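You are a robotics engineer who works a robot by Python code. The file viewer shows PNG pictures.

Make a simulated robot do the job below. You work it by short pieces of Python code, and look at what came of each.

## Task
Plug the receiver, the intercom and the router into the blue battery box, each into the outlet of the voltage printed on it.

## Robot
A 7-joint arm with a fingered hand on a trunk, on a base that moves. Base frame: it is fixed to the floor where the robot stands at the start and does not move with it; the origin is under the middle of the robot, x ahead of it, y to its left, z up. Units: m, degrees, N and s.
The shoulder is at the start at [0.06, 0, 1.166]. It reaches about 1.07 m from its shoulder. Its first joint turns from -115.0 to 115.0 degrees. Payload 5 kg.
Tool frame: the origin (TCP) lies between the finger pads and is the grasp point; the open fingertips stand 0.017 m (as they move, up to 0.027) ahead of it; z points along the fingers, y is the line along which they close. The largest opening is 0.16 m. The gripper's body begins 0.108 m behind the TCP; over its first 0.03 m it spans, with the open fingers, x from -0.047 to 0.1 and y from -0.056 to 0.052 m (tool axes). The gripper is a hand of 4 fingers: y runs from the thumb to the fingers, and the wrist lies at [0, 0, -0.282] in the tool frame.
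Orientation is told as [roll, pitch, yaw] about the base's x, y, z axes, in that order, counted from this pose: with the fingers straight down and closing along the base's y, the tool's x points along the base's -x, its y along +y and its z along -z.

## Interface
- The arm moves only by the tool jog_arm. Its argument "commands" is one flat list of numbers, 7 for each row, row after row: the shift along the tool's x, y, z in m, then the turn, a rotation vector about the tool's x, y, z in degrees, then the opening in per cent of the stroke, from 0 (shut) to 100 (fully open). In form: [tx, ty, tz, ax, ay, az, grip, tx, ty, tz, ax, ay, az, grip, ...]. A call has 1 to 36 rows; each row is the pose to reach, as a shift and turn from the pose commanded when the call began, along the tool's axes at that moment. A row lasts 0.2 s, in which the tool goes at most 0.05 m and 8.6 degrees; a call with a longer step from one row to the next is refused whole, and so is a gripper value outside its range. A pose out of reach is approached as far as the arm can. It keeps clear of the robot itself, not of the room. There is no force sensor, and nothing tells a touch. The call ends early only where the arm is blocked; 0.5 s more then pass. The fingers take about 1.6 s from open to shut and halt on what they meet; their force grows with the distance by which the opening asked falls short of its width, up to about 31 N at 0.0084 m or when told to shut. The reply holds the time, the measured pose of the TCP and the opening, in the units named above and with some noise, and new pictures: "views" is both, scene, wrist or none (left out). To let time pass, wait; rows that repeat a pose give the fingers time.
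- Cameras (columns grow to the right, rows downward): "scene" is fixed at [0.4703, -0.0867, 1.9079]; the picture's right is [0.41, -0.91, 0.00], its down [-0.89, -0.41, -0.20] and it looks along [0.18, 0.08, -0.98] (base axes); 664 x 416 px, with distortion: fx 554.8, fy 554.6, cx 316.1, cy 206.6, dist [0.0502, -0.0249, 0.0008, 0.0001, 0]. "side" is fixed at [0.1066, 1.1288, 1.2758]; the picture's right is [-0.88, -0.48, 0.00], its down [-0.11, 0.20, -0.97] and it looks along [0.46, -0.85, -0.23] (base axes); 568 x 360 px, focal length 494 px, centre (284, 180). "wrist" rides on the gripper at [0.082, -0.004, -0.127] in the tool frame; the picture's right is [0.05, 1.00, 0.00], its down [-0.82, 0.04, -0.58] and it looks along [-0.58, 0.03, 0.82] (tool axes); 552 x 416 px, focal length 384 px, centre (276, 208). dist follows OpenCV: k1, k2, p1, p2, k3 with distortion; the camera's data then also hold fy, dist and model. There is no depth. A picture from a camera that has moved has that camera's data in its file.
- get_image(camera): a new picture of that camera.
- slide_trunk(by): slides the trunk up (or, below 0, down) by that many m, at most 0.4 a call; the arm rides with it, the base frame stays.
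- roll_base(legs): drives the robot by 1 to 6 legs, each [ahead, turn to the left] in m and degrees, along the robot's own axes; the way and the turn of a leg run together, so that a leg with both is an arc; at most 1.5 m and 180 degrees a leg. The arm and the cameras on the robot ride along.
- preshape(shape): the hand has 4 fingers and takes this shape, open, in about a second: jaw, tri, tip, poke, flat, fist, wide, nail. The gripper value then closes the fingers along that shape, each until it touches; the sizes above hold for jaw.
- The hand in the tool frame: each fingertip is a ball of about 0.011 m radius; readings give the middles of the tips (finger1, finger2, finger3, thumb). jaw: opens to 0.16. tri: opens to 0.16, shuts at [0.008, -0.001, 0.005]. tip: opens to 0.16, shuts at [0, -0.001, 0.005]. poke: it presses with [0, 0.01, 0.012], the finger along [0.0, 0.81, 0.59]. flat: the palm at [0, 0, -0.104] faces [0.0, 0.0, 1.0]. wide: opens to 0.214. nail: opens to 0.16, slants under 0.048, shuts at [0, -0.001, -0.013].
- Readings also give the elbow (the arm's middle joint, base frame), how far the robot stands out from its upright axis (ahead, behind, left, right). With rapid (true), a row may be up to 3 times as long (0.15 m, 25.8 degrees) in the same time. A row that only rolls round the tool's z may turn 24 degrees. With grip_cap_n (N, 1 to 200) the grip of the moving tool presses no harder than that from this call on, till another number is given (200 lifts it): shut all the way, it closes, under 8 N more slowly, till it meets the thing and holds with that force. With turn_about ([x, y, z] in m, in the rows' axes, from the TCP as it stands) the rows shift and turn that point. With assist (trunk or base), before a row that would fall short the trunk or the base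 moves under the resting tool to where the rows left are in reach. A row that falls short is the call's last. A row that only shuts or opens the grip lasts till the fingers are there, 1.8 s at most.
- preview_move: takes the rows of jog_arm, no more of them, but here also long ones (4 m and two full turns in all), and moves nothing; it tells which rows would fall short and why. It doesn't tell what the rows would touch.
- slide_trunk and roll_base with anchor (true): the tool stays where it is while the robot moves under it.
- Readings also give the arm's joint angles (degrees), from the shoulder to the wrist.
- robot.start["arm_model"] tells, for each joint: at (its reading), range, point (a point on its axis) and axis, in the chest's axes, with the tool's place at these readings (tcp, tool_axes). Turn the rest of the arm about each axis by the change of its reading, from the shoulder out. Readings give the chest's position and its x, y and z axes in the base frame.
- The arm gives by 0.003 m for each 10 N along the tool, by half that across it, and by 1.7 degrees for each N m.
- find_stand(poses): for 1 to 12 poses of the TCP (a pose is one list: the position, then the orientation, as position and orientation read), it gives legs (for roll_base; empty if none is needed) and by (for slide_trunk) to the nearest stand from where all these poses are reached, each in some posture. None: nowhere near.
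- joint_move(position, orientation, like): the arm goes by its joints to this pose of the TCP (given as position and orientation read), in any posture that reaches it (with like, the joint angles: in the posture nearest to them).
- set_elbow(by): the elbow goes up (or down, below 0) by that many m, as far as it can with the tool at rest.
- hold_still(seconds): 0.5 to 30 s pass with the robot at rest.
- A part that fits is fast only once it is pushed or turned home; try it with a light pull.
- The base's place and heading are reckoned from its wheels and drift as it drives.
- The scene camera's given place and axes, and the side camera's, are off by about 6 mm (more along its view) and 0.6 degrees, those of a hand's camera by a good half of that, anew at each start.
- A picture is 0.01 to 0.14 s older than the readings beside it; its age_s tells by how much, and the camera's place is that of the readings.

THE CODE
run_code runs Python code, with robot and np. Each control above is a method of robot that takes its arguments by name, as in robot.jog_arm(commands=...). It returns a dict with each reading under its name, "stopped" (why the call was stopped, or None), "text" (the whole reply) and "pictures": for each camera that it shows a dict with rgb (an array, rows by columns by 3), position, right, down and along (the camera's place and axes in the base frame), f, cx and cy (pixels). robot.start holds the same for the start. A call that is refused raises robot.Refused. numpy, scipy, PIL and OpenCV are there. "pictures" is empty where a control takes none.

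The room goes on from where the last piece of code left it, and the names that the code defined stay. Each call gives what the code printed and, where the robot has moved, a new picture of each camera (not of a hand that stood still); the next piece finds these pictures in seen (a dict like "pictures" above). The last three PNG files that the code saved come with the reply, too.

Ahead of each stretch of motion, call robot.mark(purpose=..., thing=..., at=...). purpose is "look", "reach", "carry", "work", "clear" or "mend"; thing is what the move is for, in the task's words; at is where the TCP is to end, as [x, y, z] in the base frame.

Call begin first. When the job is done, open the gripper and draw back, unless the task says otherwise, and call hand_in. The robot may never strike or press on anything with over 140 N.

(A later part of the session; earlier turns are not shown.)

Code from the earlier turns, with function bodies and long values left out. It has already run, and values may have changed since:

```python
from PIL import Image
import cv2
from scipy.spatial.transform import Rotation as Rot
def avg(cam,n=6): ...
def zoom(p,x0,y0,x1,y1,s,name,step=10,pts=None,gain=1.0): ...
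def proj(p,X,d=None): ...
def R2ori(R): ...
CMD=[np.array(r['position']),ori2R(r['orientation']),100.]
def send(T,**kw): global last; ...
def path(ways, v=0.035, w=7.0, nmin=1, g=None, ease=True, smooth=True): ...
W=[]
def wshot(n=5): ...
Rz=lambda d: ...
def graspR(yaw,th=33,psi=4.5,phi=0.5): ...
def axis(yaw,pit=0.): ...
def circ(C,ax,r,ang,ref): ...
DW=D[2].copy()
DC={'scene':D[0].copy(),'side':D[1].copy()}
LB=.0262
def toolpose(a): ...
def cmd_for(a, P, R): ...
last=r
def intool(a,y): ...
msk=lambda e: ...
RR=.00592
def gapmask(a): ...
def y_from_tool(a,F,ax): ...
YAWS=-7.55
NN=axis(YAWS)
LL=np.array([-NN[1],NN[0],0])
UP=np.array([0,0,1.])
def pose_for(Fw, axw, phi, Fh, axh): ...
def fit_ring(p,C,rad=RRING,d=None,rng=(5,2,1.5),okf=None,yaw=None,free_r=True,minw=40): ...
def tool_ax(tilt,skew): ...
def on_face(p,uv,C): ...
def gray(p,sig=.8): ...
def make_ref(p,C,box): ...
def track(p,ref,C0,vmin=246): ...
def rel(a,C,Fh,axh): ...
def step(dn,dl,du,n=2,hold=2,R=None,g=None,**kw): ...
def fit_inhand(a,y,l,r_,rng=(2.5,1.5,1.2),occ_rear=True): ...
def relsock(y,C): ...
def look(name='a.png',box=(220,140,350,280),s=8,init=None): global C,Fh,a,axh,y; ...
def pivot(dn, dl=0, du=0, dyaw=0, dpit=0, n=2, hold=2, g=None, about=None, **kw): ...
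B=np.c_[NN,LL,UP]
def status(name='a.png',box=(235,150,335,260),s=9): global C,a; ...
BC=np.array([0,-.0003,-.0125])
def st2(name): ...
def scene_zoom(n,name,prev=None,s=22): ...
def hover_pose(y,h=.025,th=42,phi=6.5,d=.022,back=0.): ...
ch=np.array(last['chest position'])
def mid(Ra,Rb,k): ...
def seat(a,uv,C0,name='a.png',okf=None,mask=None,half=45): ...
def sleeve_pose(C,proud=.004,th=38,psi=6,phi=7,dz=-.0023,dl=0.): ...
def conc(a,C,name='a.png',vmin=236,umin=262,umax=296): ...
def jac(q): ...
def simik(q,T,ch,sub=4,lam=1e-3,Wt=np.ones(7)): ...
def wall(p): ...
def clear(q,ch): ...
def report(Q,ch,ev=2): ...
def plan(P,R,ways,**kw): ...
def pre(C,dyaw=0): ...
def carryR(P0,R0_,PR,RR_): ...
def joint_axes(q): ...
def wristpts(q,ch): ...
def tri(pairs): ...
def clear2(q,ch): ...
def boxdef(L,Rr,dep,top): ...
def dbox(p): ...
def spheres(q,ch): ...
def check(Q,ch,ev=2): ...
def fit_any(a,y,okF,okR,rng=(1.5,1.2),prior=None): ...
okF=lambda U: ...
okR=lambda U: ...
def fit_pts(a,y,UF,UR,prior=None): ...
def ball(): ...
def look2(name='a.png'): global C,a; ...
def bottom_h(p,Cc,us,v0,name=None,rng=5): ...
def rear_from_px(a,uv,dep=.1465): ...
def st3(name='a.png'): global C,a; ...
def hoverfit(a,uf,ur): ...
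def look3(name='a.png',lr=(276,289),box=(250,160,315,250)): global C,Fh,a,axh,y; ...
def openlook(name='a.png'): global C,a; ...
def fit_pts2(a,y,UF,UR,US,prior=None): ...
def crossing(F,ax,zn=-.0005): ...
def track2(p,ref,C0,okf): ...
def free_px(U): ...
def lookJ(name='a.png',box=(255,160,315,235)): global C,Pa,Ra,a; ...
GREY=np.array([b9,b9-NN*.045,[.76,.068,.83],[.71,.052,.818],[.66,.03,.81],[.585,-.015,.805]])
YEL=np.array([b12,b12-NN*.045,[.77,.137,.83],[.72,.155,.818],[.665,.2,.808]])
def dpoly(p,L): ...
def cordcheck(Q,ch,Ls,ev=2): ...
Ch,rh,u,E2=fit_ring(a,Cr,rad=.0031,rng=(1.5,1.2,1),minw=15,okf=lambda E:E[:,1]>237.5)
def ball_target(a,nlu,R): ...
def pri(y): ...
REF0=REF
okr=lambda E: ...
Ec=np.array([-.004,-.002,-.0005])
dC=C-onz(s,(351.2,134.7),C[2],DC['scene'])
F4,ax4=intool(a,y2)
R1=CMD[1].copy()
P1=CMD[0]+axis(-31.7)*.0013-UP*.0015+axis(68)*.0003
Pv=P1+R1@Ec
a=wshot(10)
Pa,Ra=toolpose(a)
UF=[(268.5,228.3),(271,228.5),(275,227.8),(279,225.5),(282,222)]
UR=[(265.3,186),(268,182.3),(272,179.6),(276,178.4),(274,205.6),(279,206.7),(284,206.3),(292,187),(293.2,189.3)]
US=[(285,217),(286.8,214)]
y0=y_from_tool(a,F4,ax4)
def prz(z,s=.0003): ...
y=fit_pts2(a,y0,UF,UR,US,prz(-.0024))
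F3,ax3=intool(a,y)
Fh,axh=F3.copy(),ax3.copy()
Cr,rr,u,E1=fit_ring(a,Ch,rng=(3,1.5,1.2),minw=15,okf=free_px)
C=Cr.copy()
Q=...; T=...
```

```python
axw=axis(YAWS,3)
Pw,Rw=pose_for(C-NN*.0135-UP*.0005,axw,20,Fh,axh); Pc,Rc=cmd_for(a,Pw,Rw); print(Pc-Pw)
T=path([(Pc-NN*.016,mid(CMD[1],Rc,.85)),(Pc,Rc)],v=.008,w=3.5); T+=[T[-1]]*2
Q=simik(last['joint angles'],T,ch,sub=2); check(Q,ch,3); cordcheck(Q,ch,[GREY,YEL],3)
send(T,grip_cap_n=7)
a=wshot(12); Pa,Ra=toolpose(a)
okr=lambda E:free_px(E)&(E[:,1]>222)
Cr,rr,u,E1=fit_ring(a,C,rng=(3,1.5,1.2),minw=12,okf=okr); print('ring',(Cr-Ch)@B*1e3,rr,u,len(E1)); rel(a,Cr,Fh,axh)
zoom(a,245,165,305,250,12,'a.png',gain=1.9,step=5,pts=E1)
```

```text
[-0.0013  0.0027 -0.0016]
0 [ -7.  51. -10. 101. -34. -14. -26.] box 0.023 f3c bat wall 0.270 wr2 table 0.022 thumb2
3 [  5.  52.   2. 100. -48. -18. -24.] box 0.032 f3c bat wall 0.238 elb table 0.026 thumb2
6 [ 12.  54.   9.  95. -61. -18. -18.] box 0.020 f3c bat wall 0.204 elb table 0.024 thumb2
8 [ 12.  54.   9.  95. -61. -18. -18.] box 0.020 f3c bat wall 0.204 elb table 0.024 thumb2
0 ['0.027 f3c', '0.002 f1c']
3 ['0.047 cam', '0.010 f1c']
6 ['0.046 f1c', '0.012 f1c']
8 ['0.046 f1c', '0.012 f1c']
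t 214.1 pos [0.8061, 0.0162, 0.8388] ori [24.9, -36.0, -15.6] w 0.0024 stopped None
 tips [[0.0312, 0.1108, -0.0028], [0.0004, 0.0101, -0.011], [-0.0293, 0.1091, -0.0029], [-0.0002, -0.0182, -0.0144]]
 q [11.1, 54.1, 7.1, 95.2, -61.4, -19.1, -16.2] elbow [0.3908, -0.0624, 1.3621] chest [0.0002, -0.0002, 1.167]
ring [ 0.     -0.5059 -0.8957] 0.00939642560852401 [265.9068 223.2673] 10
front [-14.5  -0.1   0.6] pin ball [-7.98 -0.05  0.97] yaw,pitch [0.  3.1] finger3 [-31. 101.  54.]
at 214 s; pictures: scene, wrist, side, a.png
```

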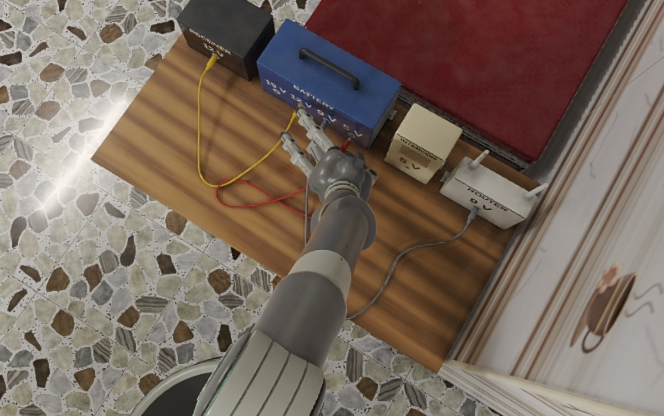

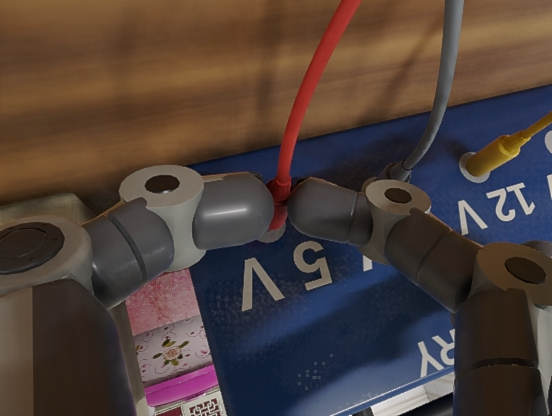

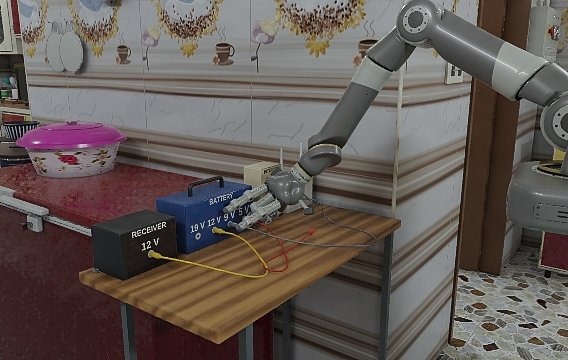

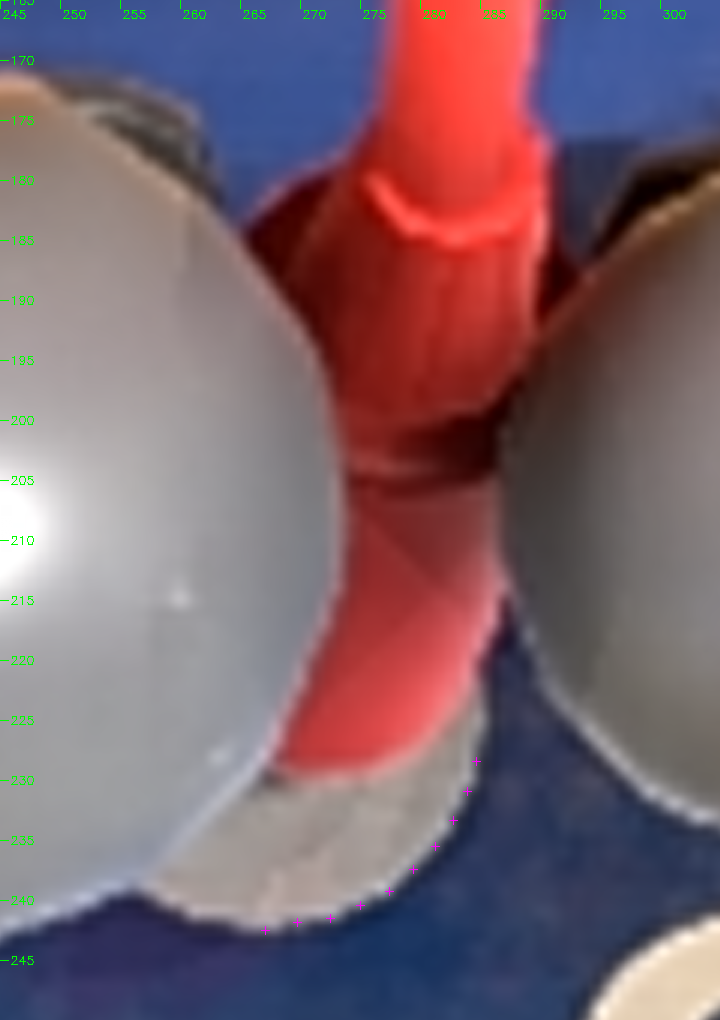

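```python
okr=lambda E:(E[:,1]>223)&(E[:,1]>238-(E[:,0]-257)*1.0)&(E[:,0]>257)
Cr,rr,u,E1=fit_ring(a,Cr,rad=.0092,rng=(1.5,1.2),minw=8,okf=okr); print('ring',(Cr-Ch)@B*1e3,rr,u,len(E1))
Cr2,rr,u,E1=fit_ring(a,Cr,rad=.00922,rng=(1.5,1.2),minw=8,okf=okr,free_r=False); print('ring fixed r',(Cr2-Ch)@B*1e3,rr,u,len(E1))
Ct,e,n=track2(a,REF0,Cr2,lambda U:free_px(U)&(U[:,1]>244)); print('track',(Ct-Ch)@B*1e3,e,proj(a,Ct,DW))
G=np.asarray(a['rgb'],float)
for u in (275,279,283): print(u,[int(G[v,u,0]) for v in range(200,210)],[int(G[v,u,1]) for v in range(200,210)])
for u in (269,272,275,279,282): print(u,[int(G[v,u,0]-G[v,u,1]) for v in range(222,233)])
UF=[(269,229.3),(272,229.7),(275,229.3),(279,227.6),(282,224.6),(284.5,221)]
UR=[(265.5,184.6),(268,182),(272,179.2),(275,205.6),(279,206.2),(283,205.9),(291.3,184.8),(293,187.8)]
US=[(286.6,215.5)]
y=fit_pts2(a,y_from_tool(a,Fh,axh),UF,UR,US,prz(-.0021)); F3,ax3=intool(a,y); crossing(F3,ax3); relsock(y,Cr2)
AN=np.radians(np.arange(0,360,15.)); ax=axis(*y[3:])
zoom(a,245,165,305,250,12,'a.png',gain=1.9,step=5,pts=np.vstack([E1,proj(a,circ(y[:3],ax,RR,AN,UP),DW),proj(a,circ(y[:3]-ax*LB,ax,RR,AN,UP),DW)]))
s,_=avg('scene',20); zoom(s,330,120,370,160,20,'c.png',gain=2,step=5,pts=proj(s,np.array([Cr2,y[:3],y[:3]-ax*LB])-dC,DC['scene']))
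```

```text
ring [-0.     -0.2979 -0.8288] 0.009258198263446761 [266.3586 223.2851] 16
ring fixed r [ 0.     -0.3029 -0.7771] 0.00922 [266.3811 223.3878] 16
track [ 0.0889 -0.1551 -0.8026] 19.911398157409163 [[266.632  223.3091]]
275 [71, 68, 67, 76, 73, 53, 60, 61, 67, 67] [20, 18, 19, 30, 30, 11, 18, 19, 24, 24]
279 [67, 54, 49, 51, 62, 51, 49, 62, 62, 63] [19, 9, 9, 13, 25, 14, 11, 21, 20, 20]
283 [37, 29, 28, 29, 33, 38, 55, 63, 64, 66] [2, 1, 3, 3, 7, 8, 22, 27, 27, 27]
269 [6, 13, 22, 32, 41, 47, 48, 38, 21, 9, 5]
272 [56, 61, 65, 68, 70, 71, 66, 50, 27, 11, 6]
275 [68, 70, 72, 74, 75, 75, 67, 47, 23, 9, 4]
279 [73, 75, 77, 76, 70, 57, 36, 17, 8, 5, 4]
282 [68, 63, 55, 42, 27, 14, 7, 5, 4, 4, 2]
[ 0.   0.3  0.1 -0.2 -1.   0.9 -0.3 -0.9  0.2 -0.2 -0.4 -0.4 -0.4 -0.5 -0.   0.4]
front in tool [-0.0228 -0.0045  0.0117] tilt 31.6 skew 4.6
contact d 23.4 mm, x_c -2.9, y -2.6; rear in tool [-0.5 -2.4 -2. ]
plug front [-14.5  -0.    1.2] pin ball [-8.1  0.1  1.7] rear [-40.6  -0.2  -1.1] yaw,pitch 0.5 5.0
at 214 s; pictures: a.png, c.png
```

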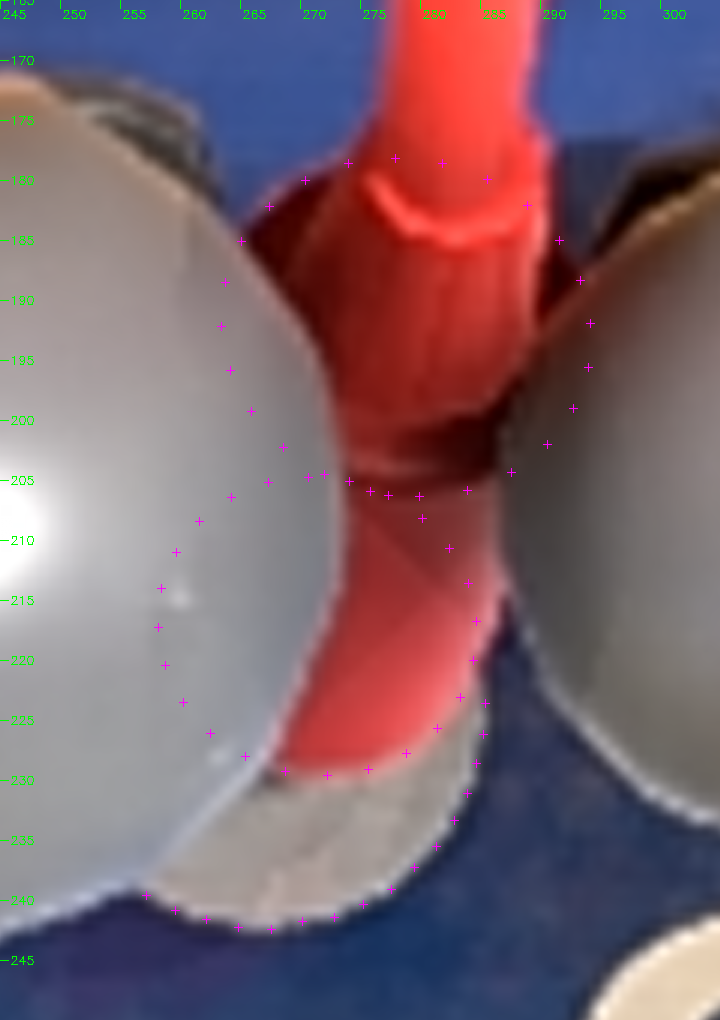

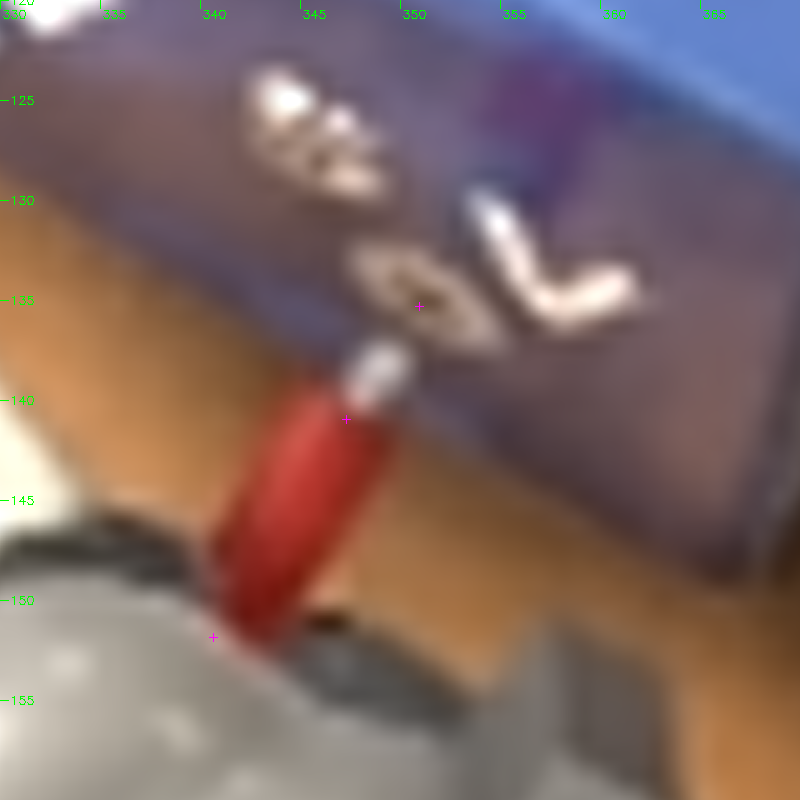

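```python
Fh,axh=F3.copy(),ax3.copy(); C=Cr2.copy(); REF=make_ref(a,C,(228,244,335,325))
P0=CMD[0].copy(); R1=CMD[1].copy()
robot.mark(purpose='work',thing='plug the red lead into the battery box 5 V outlet',at=[float(v) for v in P0+NN*.014])
send([(P0+(NN*n_+UP*u_)*1e-3,R1,0) for n_,u_ in((1.2,-1),(2.6,-1.7),(3.6,-1.7),(3.6,-1.7),(3.6,-1.7))])
okr=lambda E:(E[:,1]>223)&(E[:,1]>238-(E[:,0]-257)*1.0)&(E[:,0]>257)
def lookR(box=(245,165,305,250)):
    global a,C,Pa,Ra
    a=wshot(10); Pa,Ra=toolpose(a); Ct,e,n=track2(a,REF,C,lambda U:free_px(U)&(U[:,1]>243))
    Cr,rr,u,E1=fit_ring(a,Ct,rad=.00922,rng=(1.5,1.2),minw=8,okf=okr,free_r=False)
    print('track',((Ct-Ch)@B*1e3).round(1),round(e,1),'ring-track',((Cr-Ct)@B*1e3).round(2),u.round(1),len(E1),'pads',((Pa+Ra@BC-Ct)@B*1e3).round(1),'lag',((CMD[0]-Pa)@B*1e3).round(1))
    C=Ct; F,ax=rel(a,C,Fh,axh); AN=np.radians(np.arange(0,360,15.))
    zoom(a,*box,12,'a.png',gain=1.9,step=5,pts=np.vstack([E1,proj(a,circ(F,ax,RR,AN,UP),DW),proj(a,circ(F-ax*LB,ax,RR,AN,UP),DW)]))
lookR()
```

```text
t 215.2 pos [0.8091, 0.0155, 0.8366] ori [24.9, -36.0, -15.6] w 0.0024 stopped None
 tips [[0.0295, 0.1083, -0.0037], [0.0004, 0.0101, -0.011], [-0.0302, 0.1093, -0.0034], [-0.0002, -0.0182, -0.0144]]
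 q [11.2, 54.7, 7.3, 94.3, -62.2, -18.7, -15.6] elbow [0.3921, -0.0602, 1.3579] chest [0.0004, -0.0001, 1.1669]
track [ 1.3 -0.7 -1.2] 4.0 ring-track [ 0.   -0.03 -0.02] [266.6 225.4] 16 pads [-43.4  -0.8   5.1] lag [-2.4  2.2 -0.7]
front [-10.5   1.   -0.8] pin ball [-3.99  1.06 -0.19] yaw,pitch [0.5 5. ] finger3 [-27. 101.  53.]
at 215 s; pictures: scene, wrist, side, a.png
```

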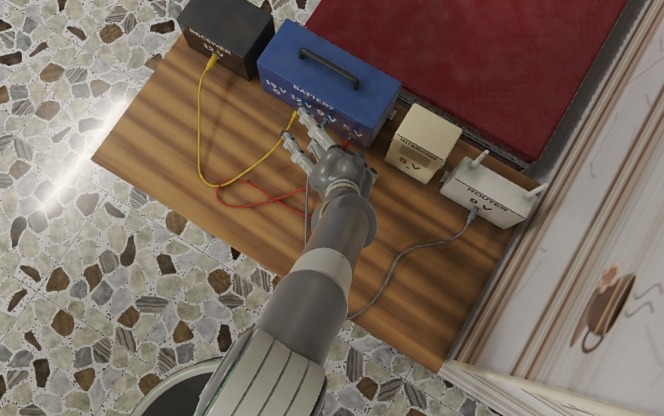

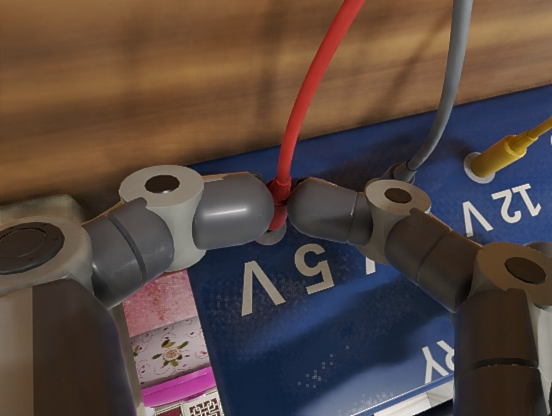

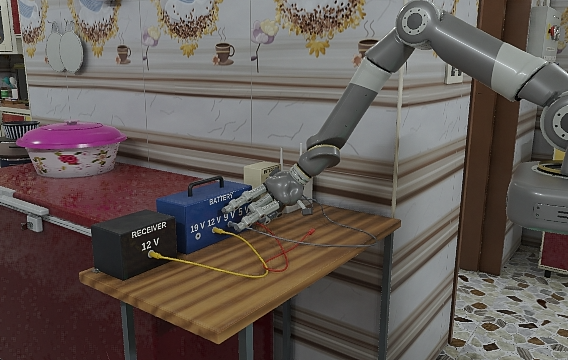

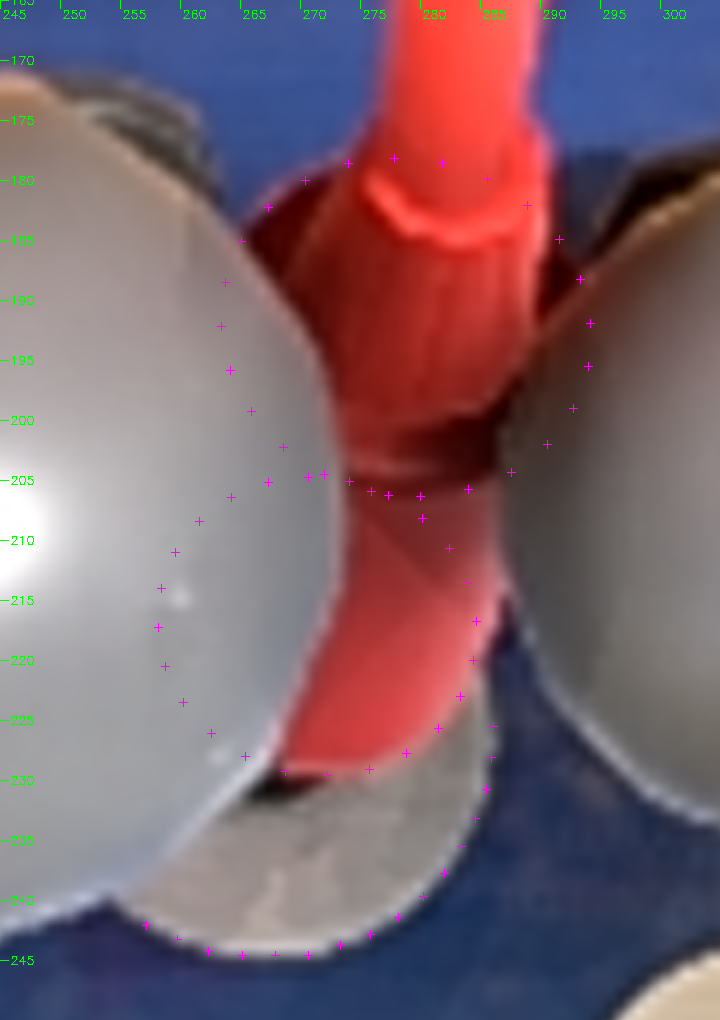

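```python
step(.5,-1.15,0,n=1,hold=2); lookR()
b=(Pa+Ra@(Fh+axh*.008)-C)@B*1e3; print('pin',b)
if abs(b[1])<.6 and abs(b[2])<.6:
    dn=-7.5-((Pa+Ra@Fh-C)@NN*1e3); print('advance',dn)
    step(dn,-b[1]-.2,-b[2],n=2,hold=2); lookR()
```

```text
t 215.9 pos [0.8083, 0.0147, 0.8361] ori [24.9, -36.0, -15.6] w 0.0024 stopped None
 tips [[0.0295, 0.1083, -0.0037], [0.0004, 0.0101, -0.011], [-0.0302, 0.1093, -0.0034], [-0.0002, -0.0182, -0.0144]]
 q [11.3, 54.7, 7.3, 94.4, -62.4, -18.8, -15.6] elbow [0.3921, -0.0602, 1.3579] chest [0.0003, -0.0, 1.1669]
track [0.1 0.2 0.6] 4.4 ring-track [ 0.   -0.05 -0.  ] [269.7 225.4] 17 pads [-43.7  -2.2   4.8] lag [-0.4  1.6 -2.2]
front [-10.8  -0.5  -1.1] pin ball [-4.29 -0.41 -0.48] yaw,pitch [0.5 5.1] finger3 [-27. 100.  53.]
pin [-2.7956 -0.3924 -0.344 ]
advance 3.2639399353914573
t 216.9 pos [0.8134, 0.0154, 0.8367] ori [24.9, -36.0, -15.6] w 0.0024 stopped None
 tips [[0.0295, 0.1083, -0.0037], [0.0004, 0.0101, -0.011], [-0.0302, 0.1093, -0.0034], [-0.0002, -0.0182, -0.0144]]
 q [11.6, 54.9, 7.8, 93.7, -63.7, -18.3, -14.7] elbow [0.392, -0.0629, 1.3578] chest [0.0003, -0.0001, 1.1669]
track [0.2 1.4 0.5] 5.7 ring-track [ 0.   -0.04  0.03] [270.1 222.8] 16 pads [-40.8  -2.2   5.2] lag [-0.2  0.6 -2.2]
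front [-7.8 -0.4 -0.6] pin ball [-1.36 -0.34  0.03] yaw,pitch [0.5 5.1] finger3 [-24. 100.  53.]
at 217 s; pictures: scene, wrist, side, a.png
```

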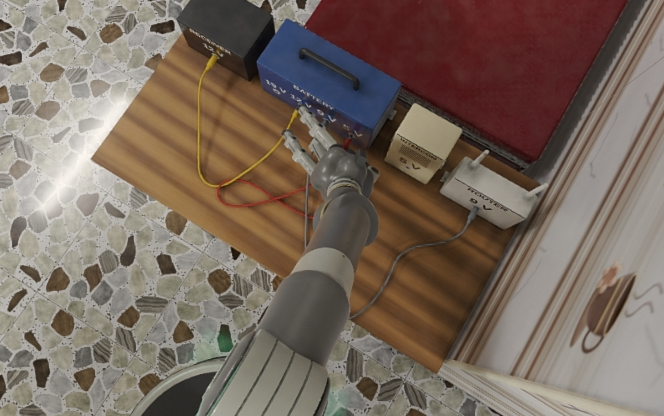

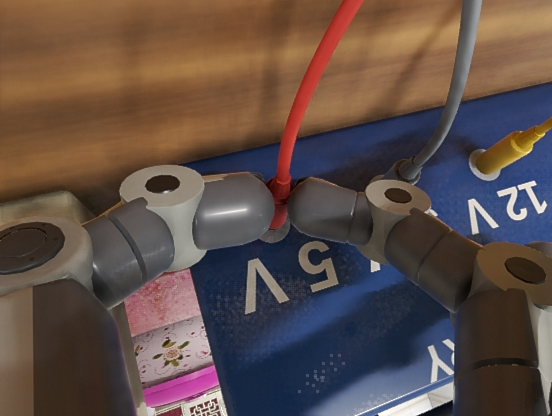

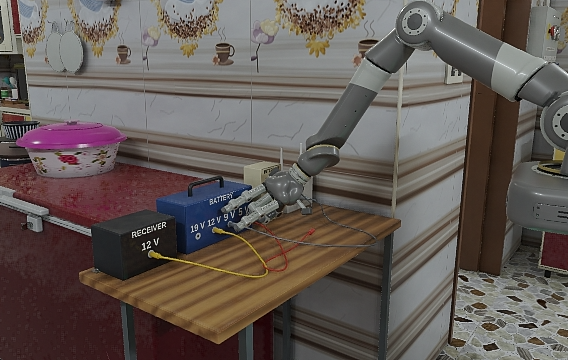

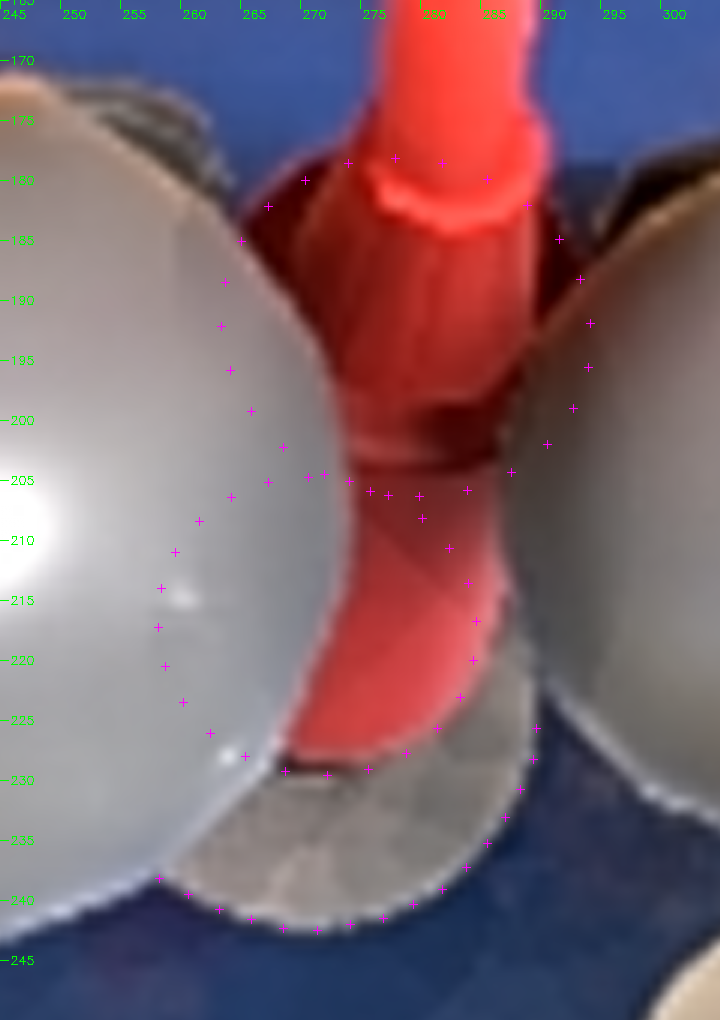

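```python
UF=[(269.5,228.2),(272,228.5),(275,228.3),(279,226.8),(282,224.2),(284.7,220.5)]
UR=[(265.2,183.4),(268,180.4),(272,177.7),(275,204.3),(279,204.8),(283,204.6),(291,182.6),(293.5,186.8)]
y=fit_pts2(a,y_from_tool(a,Fh,axh),UF,UR,[(287,214.8)],prz(-.0028)); F3,ax3=intool(a,y); crossing(F3,ax3); relsock(y,C)
Fh,axh=F3.copy(),ax3.copy()
dc=(Fh[2]+.0005)/axh[2]; pv=Fh-axh*dc; Lb=dc+.0067
ax56=tool_ax(56,5); F56=pv+ax56*dc
Pw,Rw=pose_for(C-NN*.009,NN,20,F56,ax56); print(R2ori(Rw),'pads',((Pw+Rw@BC-C)@B*1e3).round(1),'finger3',((Pw+Rw@a['tips'][2]-C)@B*1e3).round(1),((Pw+Rw@np.array([-.03,.095,.004])-C)@B*1e3).round(1))
v0=axis(*y[3:]); b0=(y[:3]+v0*.0067-C)@B*1e3
T=[]
for k in (.1,.28,.48,.68,.87,1,1,1):
    kk=min(1,k*1.3); v=v0*(1-kk)+NN*kk; v/=np.linalg.norm(v); R=mid(Ra,Rw,k)
    b=b0*(1-k)+np.array([b0[0]+.3,0,0])*k
    pw=C+B@b*1e-3-v*Lb
    T.append((*cmd_for(a,pw-R@pv,R),0))
print([((t[0]-CMD[0])@B*1e3).round(1) for t in T]); Q=simik(last['joint angles'],T,ch,sub=2); check(Q,ch,2); cordcheck(Q,ch,[GREY,YEL],2)
```

```text
[ 0.1  0.1  0.1 -0.1 -0.8  0.4 -0.  -0.7  0.  -0.  -0.6 -0.2 -0.4 -0.3  0.4  0.3]
front in tool [-0.0216 -0.0043  0.0111] tilt 31.8 skew 4.1
contact d 22.0 mm, x_c -3.0, y -2.7; rear in tool [ 0.6 -2.4 -2.7]
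plug front [-9.2 -0.3 -0.7] pin ball [-2.7 -0.2 -0.1] rear [-35.3  -0.8  -3. ] yaw,pitch 1.0 5.1
[ 34.2317 -52.7223 -30.6623] pads [-42.8  -0.1   4.5] finger3 [-28.   97.7  61.3] [-20.7  86.2  52.6]
[array([0.1, 0.1, 0.3]), array([0.3, 0.3, 0.8]), array([0.5, 0.6, 1.4]), array([0.7, 0.8, 2. ]), array([0.9, 1. , 2.2]), array([1.1, 1.1, 2.2]), array([1.1, 1.1, 2.2]), array([1.1, 1.1, 2.2])]
0 [  9.  55.   5.  95. -54. -21. -21.] box 0.013 f3c bat wall 0.216 elb table 0.023 thumb2
2 [  2.  55.  -4.  99. -28. -34. -33.] box 0.014 f3c bat wall 0.225 wr2 table 0.021 thumb2
4 [ -2.  57.  -7. 103. -10. -46. -39.] box 0.016 f3c bat wall 0.232 wr2 table 0.016 cam
6 [ -3.  58.  -7. 103.  -5. -50. -41.] box 0.016 f3c bat wall 0.235 wr2 table 0.009 cam
7 [ -3.  58.  -7. 103.  -5. -50. -41.] box 0.016 f3c bat wall 0.235 wr2 table 0.009 cam
0 ['0.043 f1c', '0.009 f1c']
2 ['0.025 cam', '0.005 f1c']
4 ['0.005 cam', '0.002 f1c']
6 ['-0.002 cam', '0.001 f1c']
7 ['-0.002 cam', '0.001 f1c']
at 217 s; pictures: none, as the robot has not moved
```

```python
send(T[:3]+[T[2]]*2); Trest=T[3:]
a=wshot(10); Pa,Ra=toolpose(a); C,e,n=track2(a,REF,C,lambda U:free_px(U)&(U[:,1]>243))
print('track',((C-Ch)@B*1e3).round(1),round(e,1),proj(a,C,DW),'pivot',((Pa+Ra@pv-C)@B*1e3).round(1),'lag',((CMD[0]-Pa)@B*1e3).round(1))
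zoom(a,250,165,310,245,12,'a.png',gain=1.9,step=5,pts=proj(a,np.array([C,C-NN*.009,C-NN*(.009+LB)]),DW))
s,_=avg('scene',12); zoom(s,330,120,370,160,20,'c.png',gain=2,step=5)
```

```text
t 218.4 pos [0.8127, 0.0168, 0.8367] ori [28.3, -44.1, -21.9] w 0.0021 stopped None
 tips [[0.0298, 0.1029, 0.0003], [0.0004, 0.0101, -0.011], [-0.0305, 0.1029, 0.0008], [-0.0002, -0.0182, -0.0144]]
 q [1.7, 55.3, -3.6, 99.3, -27.7, -34.1, -32.8] elbow [0.4007, -0.0116, 1.352] chest [0.0002, -0.0001, 1.167]
track [0.5 0.3 0.1] 14.7 [[269.2874 210.5565]] pivot [-30.7   0.2  -1.6] lag [-0.8  1.2 -1.3]
at 218 s; pictures: scene, wrist, side, a.png, c.png
```

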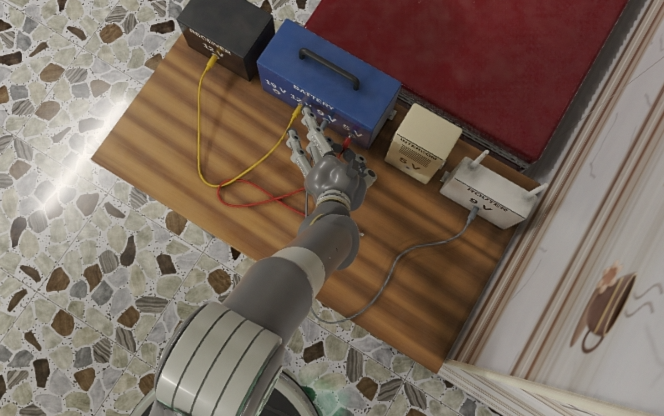

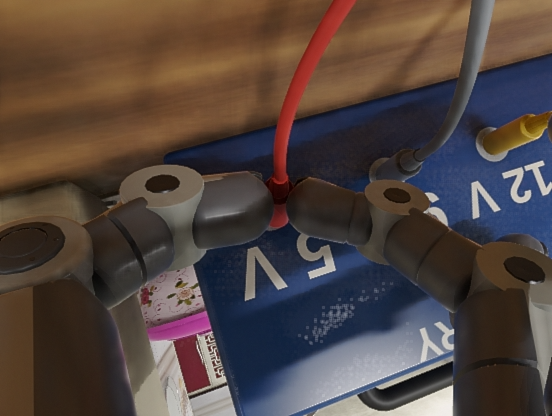

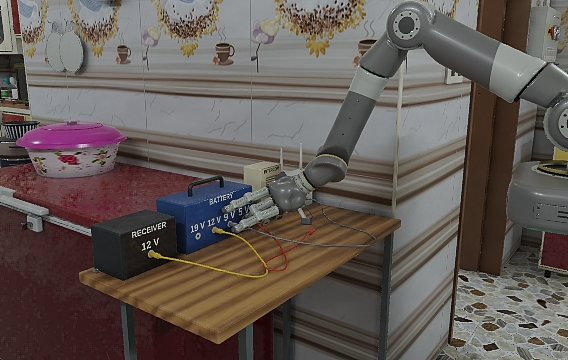

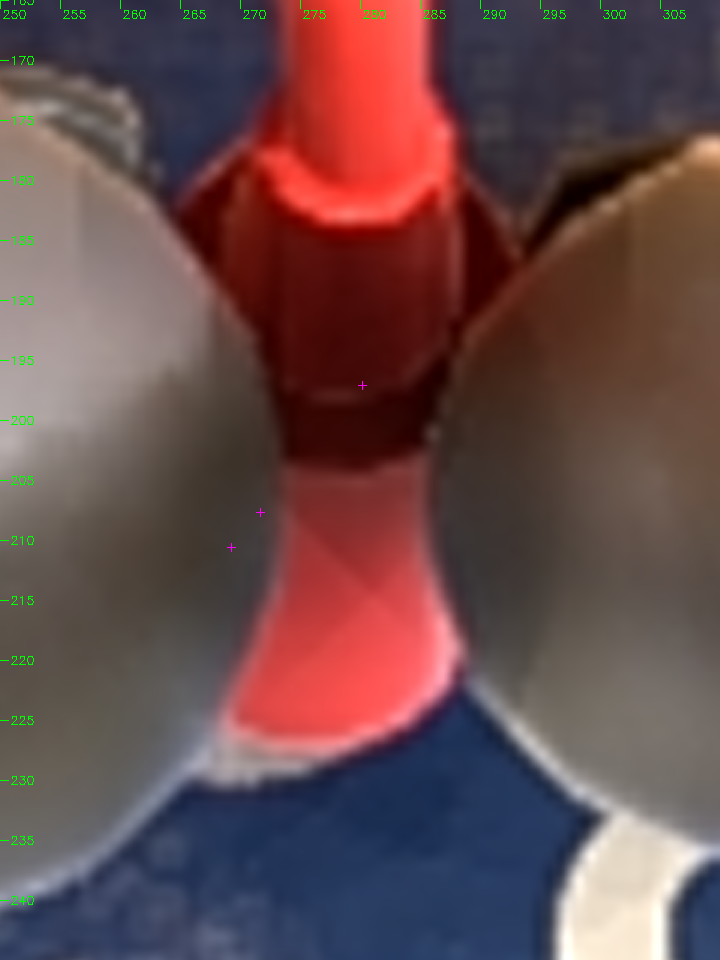

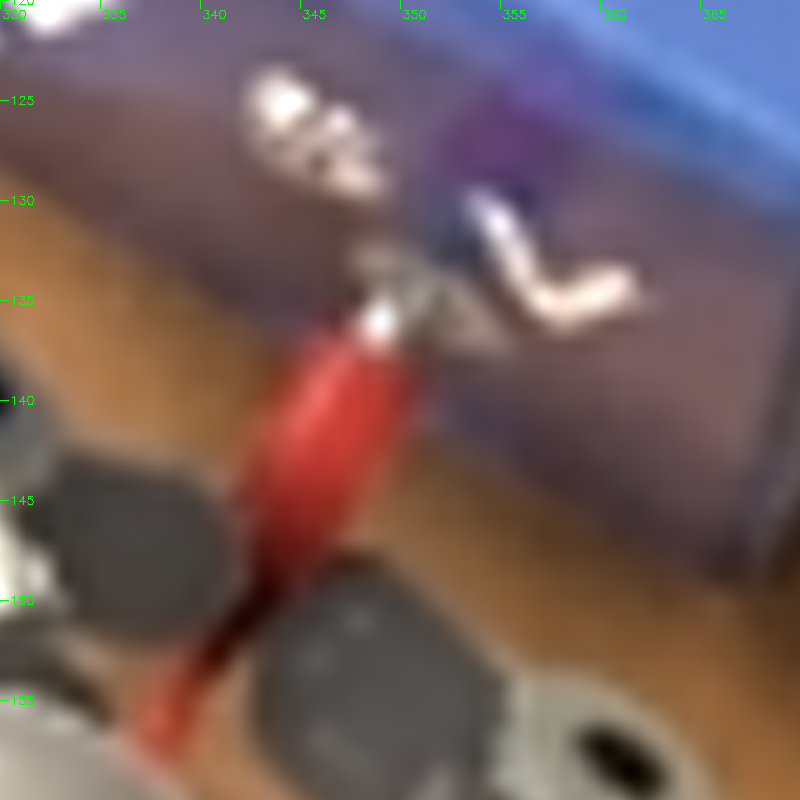

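```python
for i,w in enumerate(W):
    if 'tcp' in w and w['tcp'][0]>.76: print(i,w['tcp'],w['ori'],np.round(w['tips'][1][1]-w['tips'][3][1],4))
```

```text
23 [0.7602 0.1372 0.8828] [5.7, -40.6, -13.9] 0.0268
24 [0.8106 0.1354 0.8354] [4.0, -39.6, -11.3] 0.0268
25 [0.8221 0.1353 0.8396] [3.8, -39.2, -11.0] 0.0268
26 [0.8257 0.1345 0.8411] [3.8, -39.2, -11.0] 0.0268
27 [0.8298 0.1329 0.8408] [3.8, -39.2, -11.0] 0.0268
28 [0.8366 0.132  0.8398] [3.7, -39.3, -10.8] 0.0267
29 [0.8348 0.1329 0.8419] [3.5, -39.3, -10.6] 0.0267
30 [0.8362 0.1333 0.8423] [3.9, -39.3, -10.6] 0.0267
31 [0.8378 0.1335 0.8402] [3.7, -39.3, -10.1] 0.0267
32 [0.8412 0.1309 0.8425] [3.3, -39.5, -8.1] 0.0267
33 [0.8426 0.1271 0.8394] [3.8, -39.2, -10.0] 0.0382
34 [0.8234 0.134  0.8365] [5.6, -45.1, -8.2] 0.0394
35 [0.8241 0.1338 0.8388] [5.6, -45.1, -8.1] 0.021
36 [0.8305 0.1328 0.8381] [5.7, -45.0, -8.1] 0.0213
37 [0.8329 0.1316 0.8405] [6.1, -45.1, -6.6] 0.023
38 [0.8321 0.1311 0.8405] [5.9, -45.3, -6.5] 0.0419
39 [0.8305 0.1337 0.8293] [11.1, -45.3, -8.5] 0.0419
40 [0.8302 0.1325 0.8297] [11.1, -45.1, -8.6] 0.024
41 [0.833  0.1347 0.8298] [11.1, -45.0, -8.6] 0.024
42 [0.833  0.1347 0.8298] [11.1, -45.0, -8.6] 0.024
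43 [0.8328 0.1348 0.8301] [11.1, -45.2, -8.6] 0.024
44 [0.8216 0.1353 0.8603] [11.1, -45.5, -8.6] 0.0436
48 [0.8358 0.3431 0.8337] [8.4, -38.1, -15.0] 0.027
49 [0.8519 0.3424 0.8393] [7.4, -32.3, -12.4] 0.027
50 [0.858  0.3423 0.8408] [7.5, -32.3, -12.5] 0.028
51 [0.8598 0.3408 0.8408] [7.5, -32.2, -12.5] 0.0269
52 [0.8637 0.3397 0.839 ] [7.4, -32.2, -12.4] 0.0262
53 [0.8569 0.3418 0.8291] [8.7, -38.3, -7.2] 0.0406
54 [0.856  0.3395 0.8279] [8.7, -38.2, -7.3] 0.0229
55 [0.8593 0.3402 0.8279] [8.7, -38.2, -7.3] 0.0238
56 [0.8608 0.3401 0.8289] [8.7, -38.3, -7.2] 0.0238
57 [0.8511 0.3406 0.8513] [8.8, -38.5, -7.1] 0.0435
63 [ 0.769  -0.2685  0.8524] [6.8, -46.2, -9.1] 0.0274
64 [ 0.777  -0.2688  0.8525] [6.8, -46.0, -9.1] 0.0274
65 [ 0.7775 -0.2693  0.8463] [6.8, -46.0, -9.2] 0.0274
66 [ 0.7788 -0.2685  0.8514] [6.8, -46.0, -9.1] 0.0274
67 [ 0.7805 -0.2688  0.8457] [6.9, -46.1, -9.2] 0.0274
68 [ 0.7828 -0.269   0.8405] [6.9, -46.1, -9.2] 0.0274
69 [ 0.7834 -0.2714  0.8409] [6.8, -45.9, -7.4] 0.0274
70 [ 0.7753 -0.269   0.8285] [6.8, -37.7, -4.8] 0.0413
71 [ 0.7762 -0.2695  0.8284] [6.7, -37.6, -5.1] 0.0241
72 [ 0.7811 -0.2696  0.8276] [6.8, -37.7, -5.2] 0.0226
73 [ 0.781  -0.2701  0.8287] [6.8, -37.7, -5.0] 0.0238
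74 [ 0.7706 -0.2655  0.855 ] [6.7, -37.8, -4.9] 0.0441
78 [0.8002 0.0746 0.836 ] [9.0, -39.6, -11.7] 0.0283
79 [0.816  0.0721 0.8403] [9.1, -38.9, -9.3] 0.0283
80 [0.8218 0.0716 0.8409] [9.1, -38.9, -9.3] 0.0283
81 [0.8247 0.0727 0.8402] [9.5, -43.5, -9.2] 0.0261
82 [0.8222 0.0742 0.8292] [17.6, -45.3, -11.5] 0.04
83 [0.8221 0.0741 0.8293] [17.6, -45.3, -11.5] 0.0274
84 [0.822  0.0734 0.8411] [16.5, -42.7, -10.7] 0.0256
85 [0.8277 0.0723 0.8427] [16.6, -42.8, -12.2] 0.017
86 [0.824  0.0683 0.8235] [17.6, -51.1, -14.1] 0.0418
87 [0.8225 0.0724 0.8221] [17.6, -51.1, -14.1] 0.0268
88 [0.8224 0.0714 0.8299] [17.3, -53.5, -15.7] 0.0268
89 [0.8214 0.0743 0.8365] [17.0, -55.9, -16.7] 0.0268
90 [0.8253 0.0727 0.8388] [16.9, -55.9, -16.7] 0.0263
91 [0.8264 0.0715 0.8397] [16.6, -55.7, -16.7] 0.0263
92 [0.832  0.0732 0.8397] [17.1, -56.0, -16.3] 0.0263
93 [0.8304 0.0719 0.8394] [17.3, -56.1, -16.3] 0.0254
94 [0.8202 0.0733 0.8624] [17.3, -56.0, -16.2] 0.0451
100 [0.7933 0.0157 0.8286] [25.5, -38.1, -21.1] 0.0272
101 [0.7933 0.0157 0.8286] [25.5, -38.1, -21.1] 0.0272
102 [0.8128 0.0158 0.8321] [25.8, -38.4, -19.7] 0.0272
103 [0.8128 0.0158 0.8321] [25.8, -38.4, -19.7] 0.0272
104 [0.8174 0.0153 0.8322] [25.8, -38.4, -19.7] 0.0272
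105 [0.8174 0.0153 0.8322] [25.8, -38.4, -19.7] 0.0272
106 [ 0.7747 -0.0064  0.8097] [8.6, -32.7, -14.7] 0.0272
107 [ 0.7714 -0.0069  0.8056] [8.2, -41.7, -16.7] 0.0437
108 [ 0.7738 -0.0087  0.8065] [8.7, -43.0, -27.6] 0.0437
109 [ 0.7731 -0.0076  0.8033] [6.6, -34.0, -25.2] 0.0437
110 [ 0.7731 -0.0076  0.8033] [6.6, -34.0, -25.2] 0.0437
111 [0.7765 0.0012 0.8257] [14.2, -34.3, -23.4] 0.0283
112 [0.8061 0.0162 0.8388] [24.9, -36.0, -15.6] 0.0283
113 [0.8091 0.0155 0.8366] [24.9, -36.0, -15.6] 0.0283
114 [0.8083 0.0147 0.8361] [24.9, -36.0, -15.6] 0.0283
115 [0.8134 0.0154 0.8367] [24.9, -36.0, -15.6] 0.0283
116 [0.8127 0.0168 0.8367] [28.3, -44.1, -21.9] 0.0283
at 218 s; pictures: none, as the robot has not moved
```

```python
def sheet(idx,name,box=(250,165,310,250),sc=5,gain=1.7,cols=4):
    ims=[]
    for i in idx:
        o=zoom(W[i],*box,sc,'tmp.png',gain=gain,step=10).copy(); cv2.putText(o,str(i),(o.shape[1]-60,o.shape[0]-10),0,.9,(0,255,255),2); ims.append(o)
    while len(ims)%cols: ims.append(ims[0]*0)
    Image.fromarray(np.vstack([np.hstack(ims[k:k+cols]) for k in range(0,len(ims),cols)])).save(name)
sheet([25,26,27,28,49,50,51,52],'a.png'); sheet([63,64,65,66,67,68,69,70],'b.png'); sheet([79,80,81,82,86,87,88,89],'c.png')
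import os; os.remove('tmp.png')
```

```text
at 218 s; pictures: a.png, b.png, c.png
```

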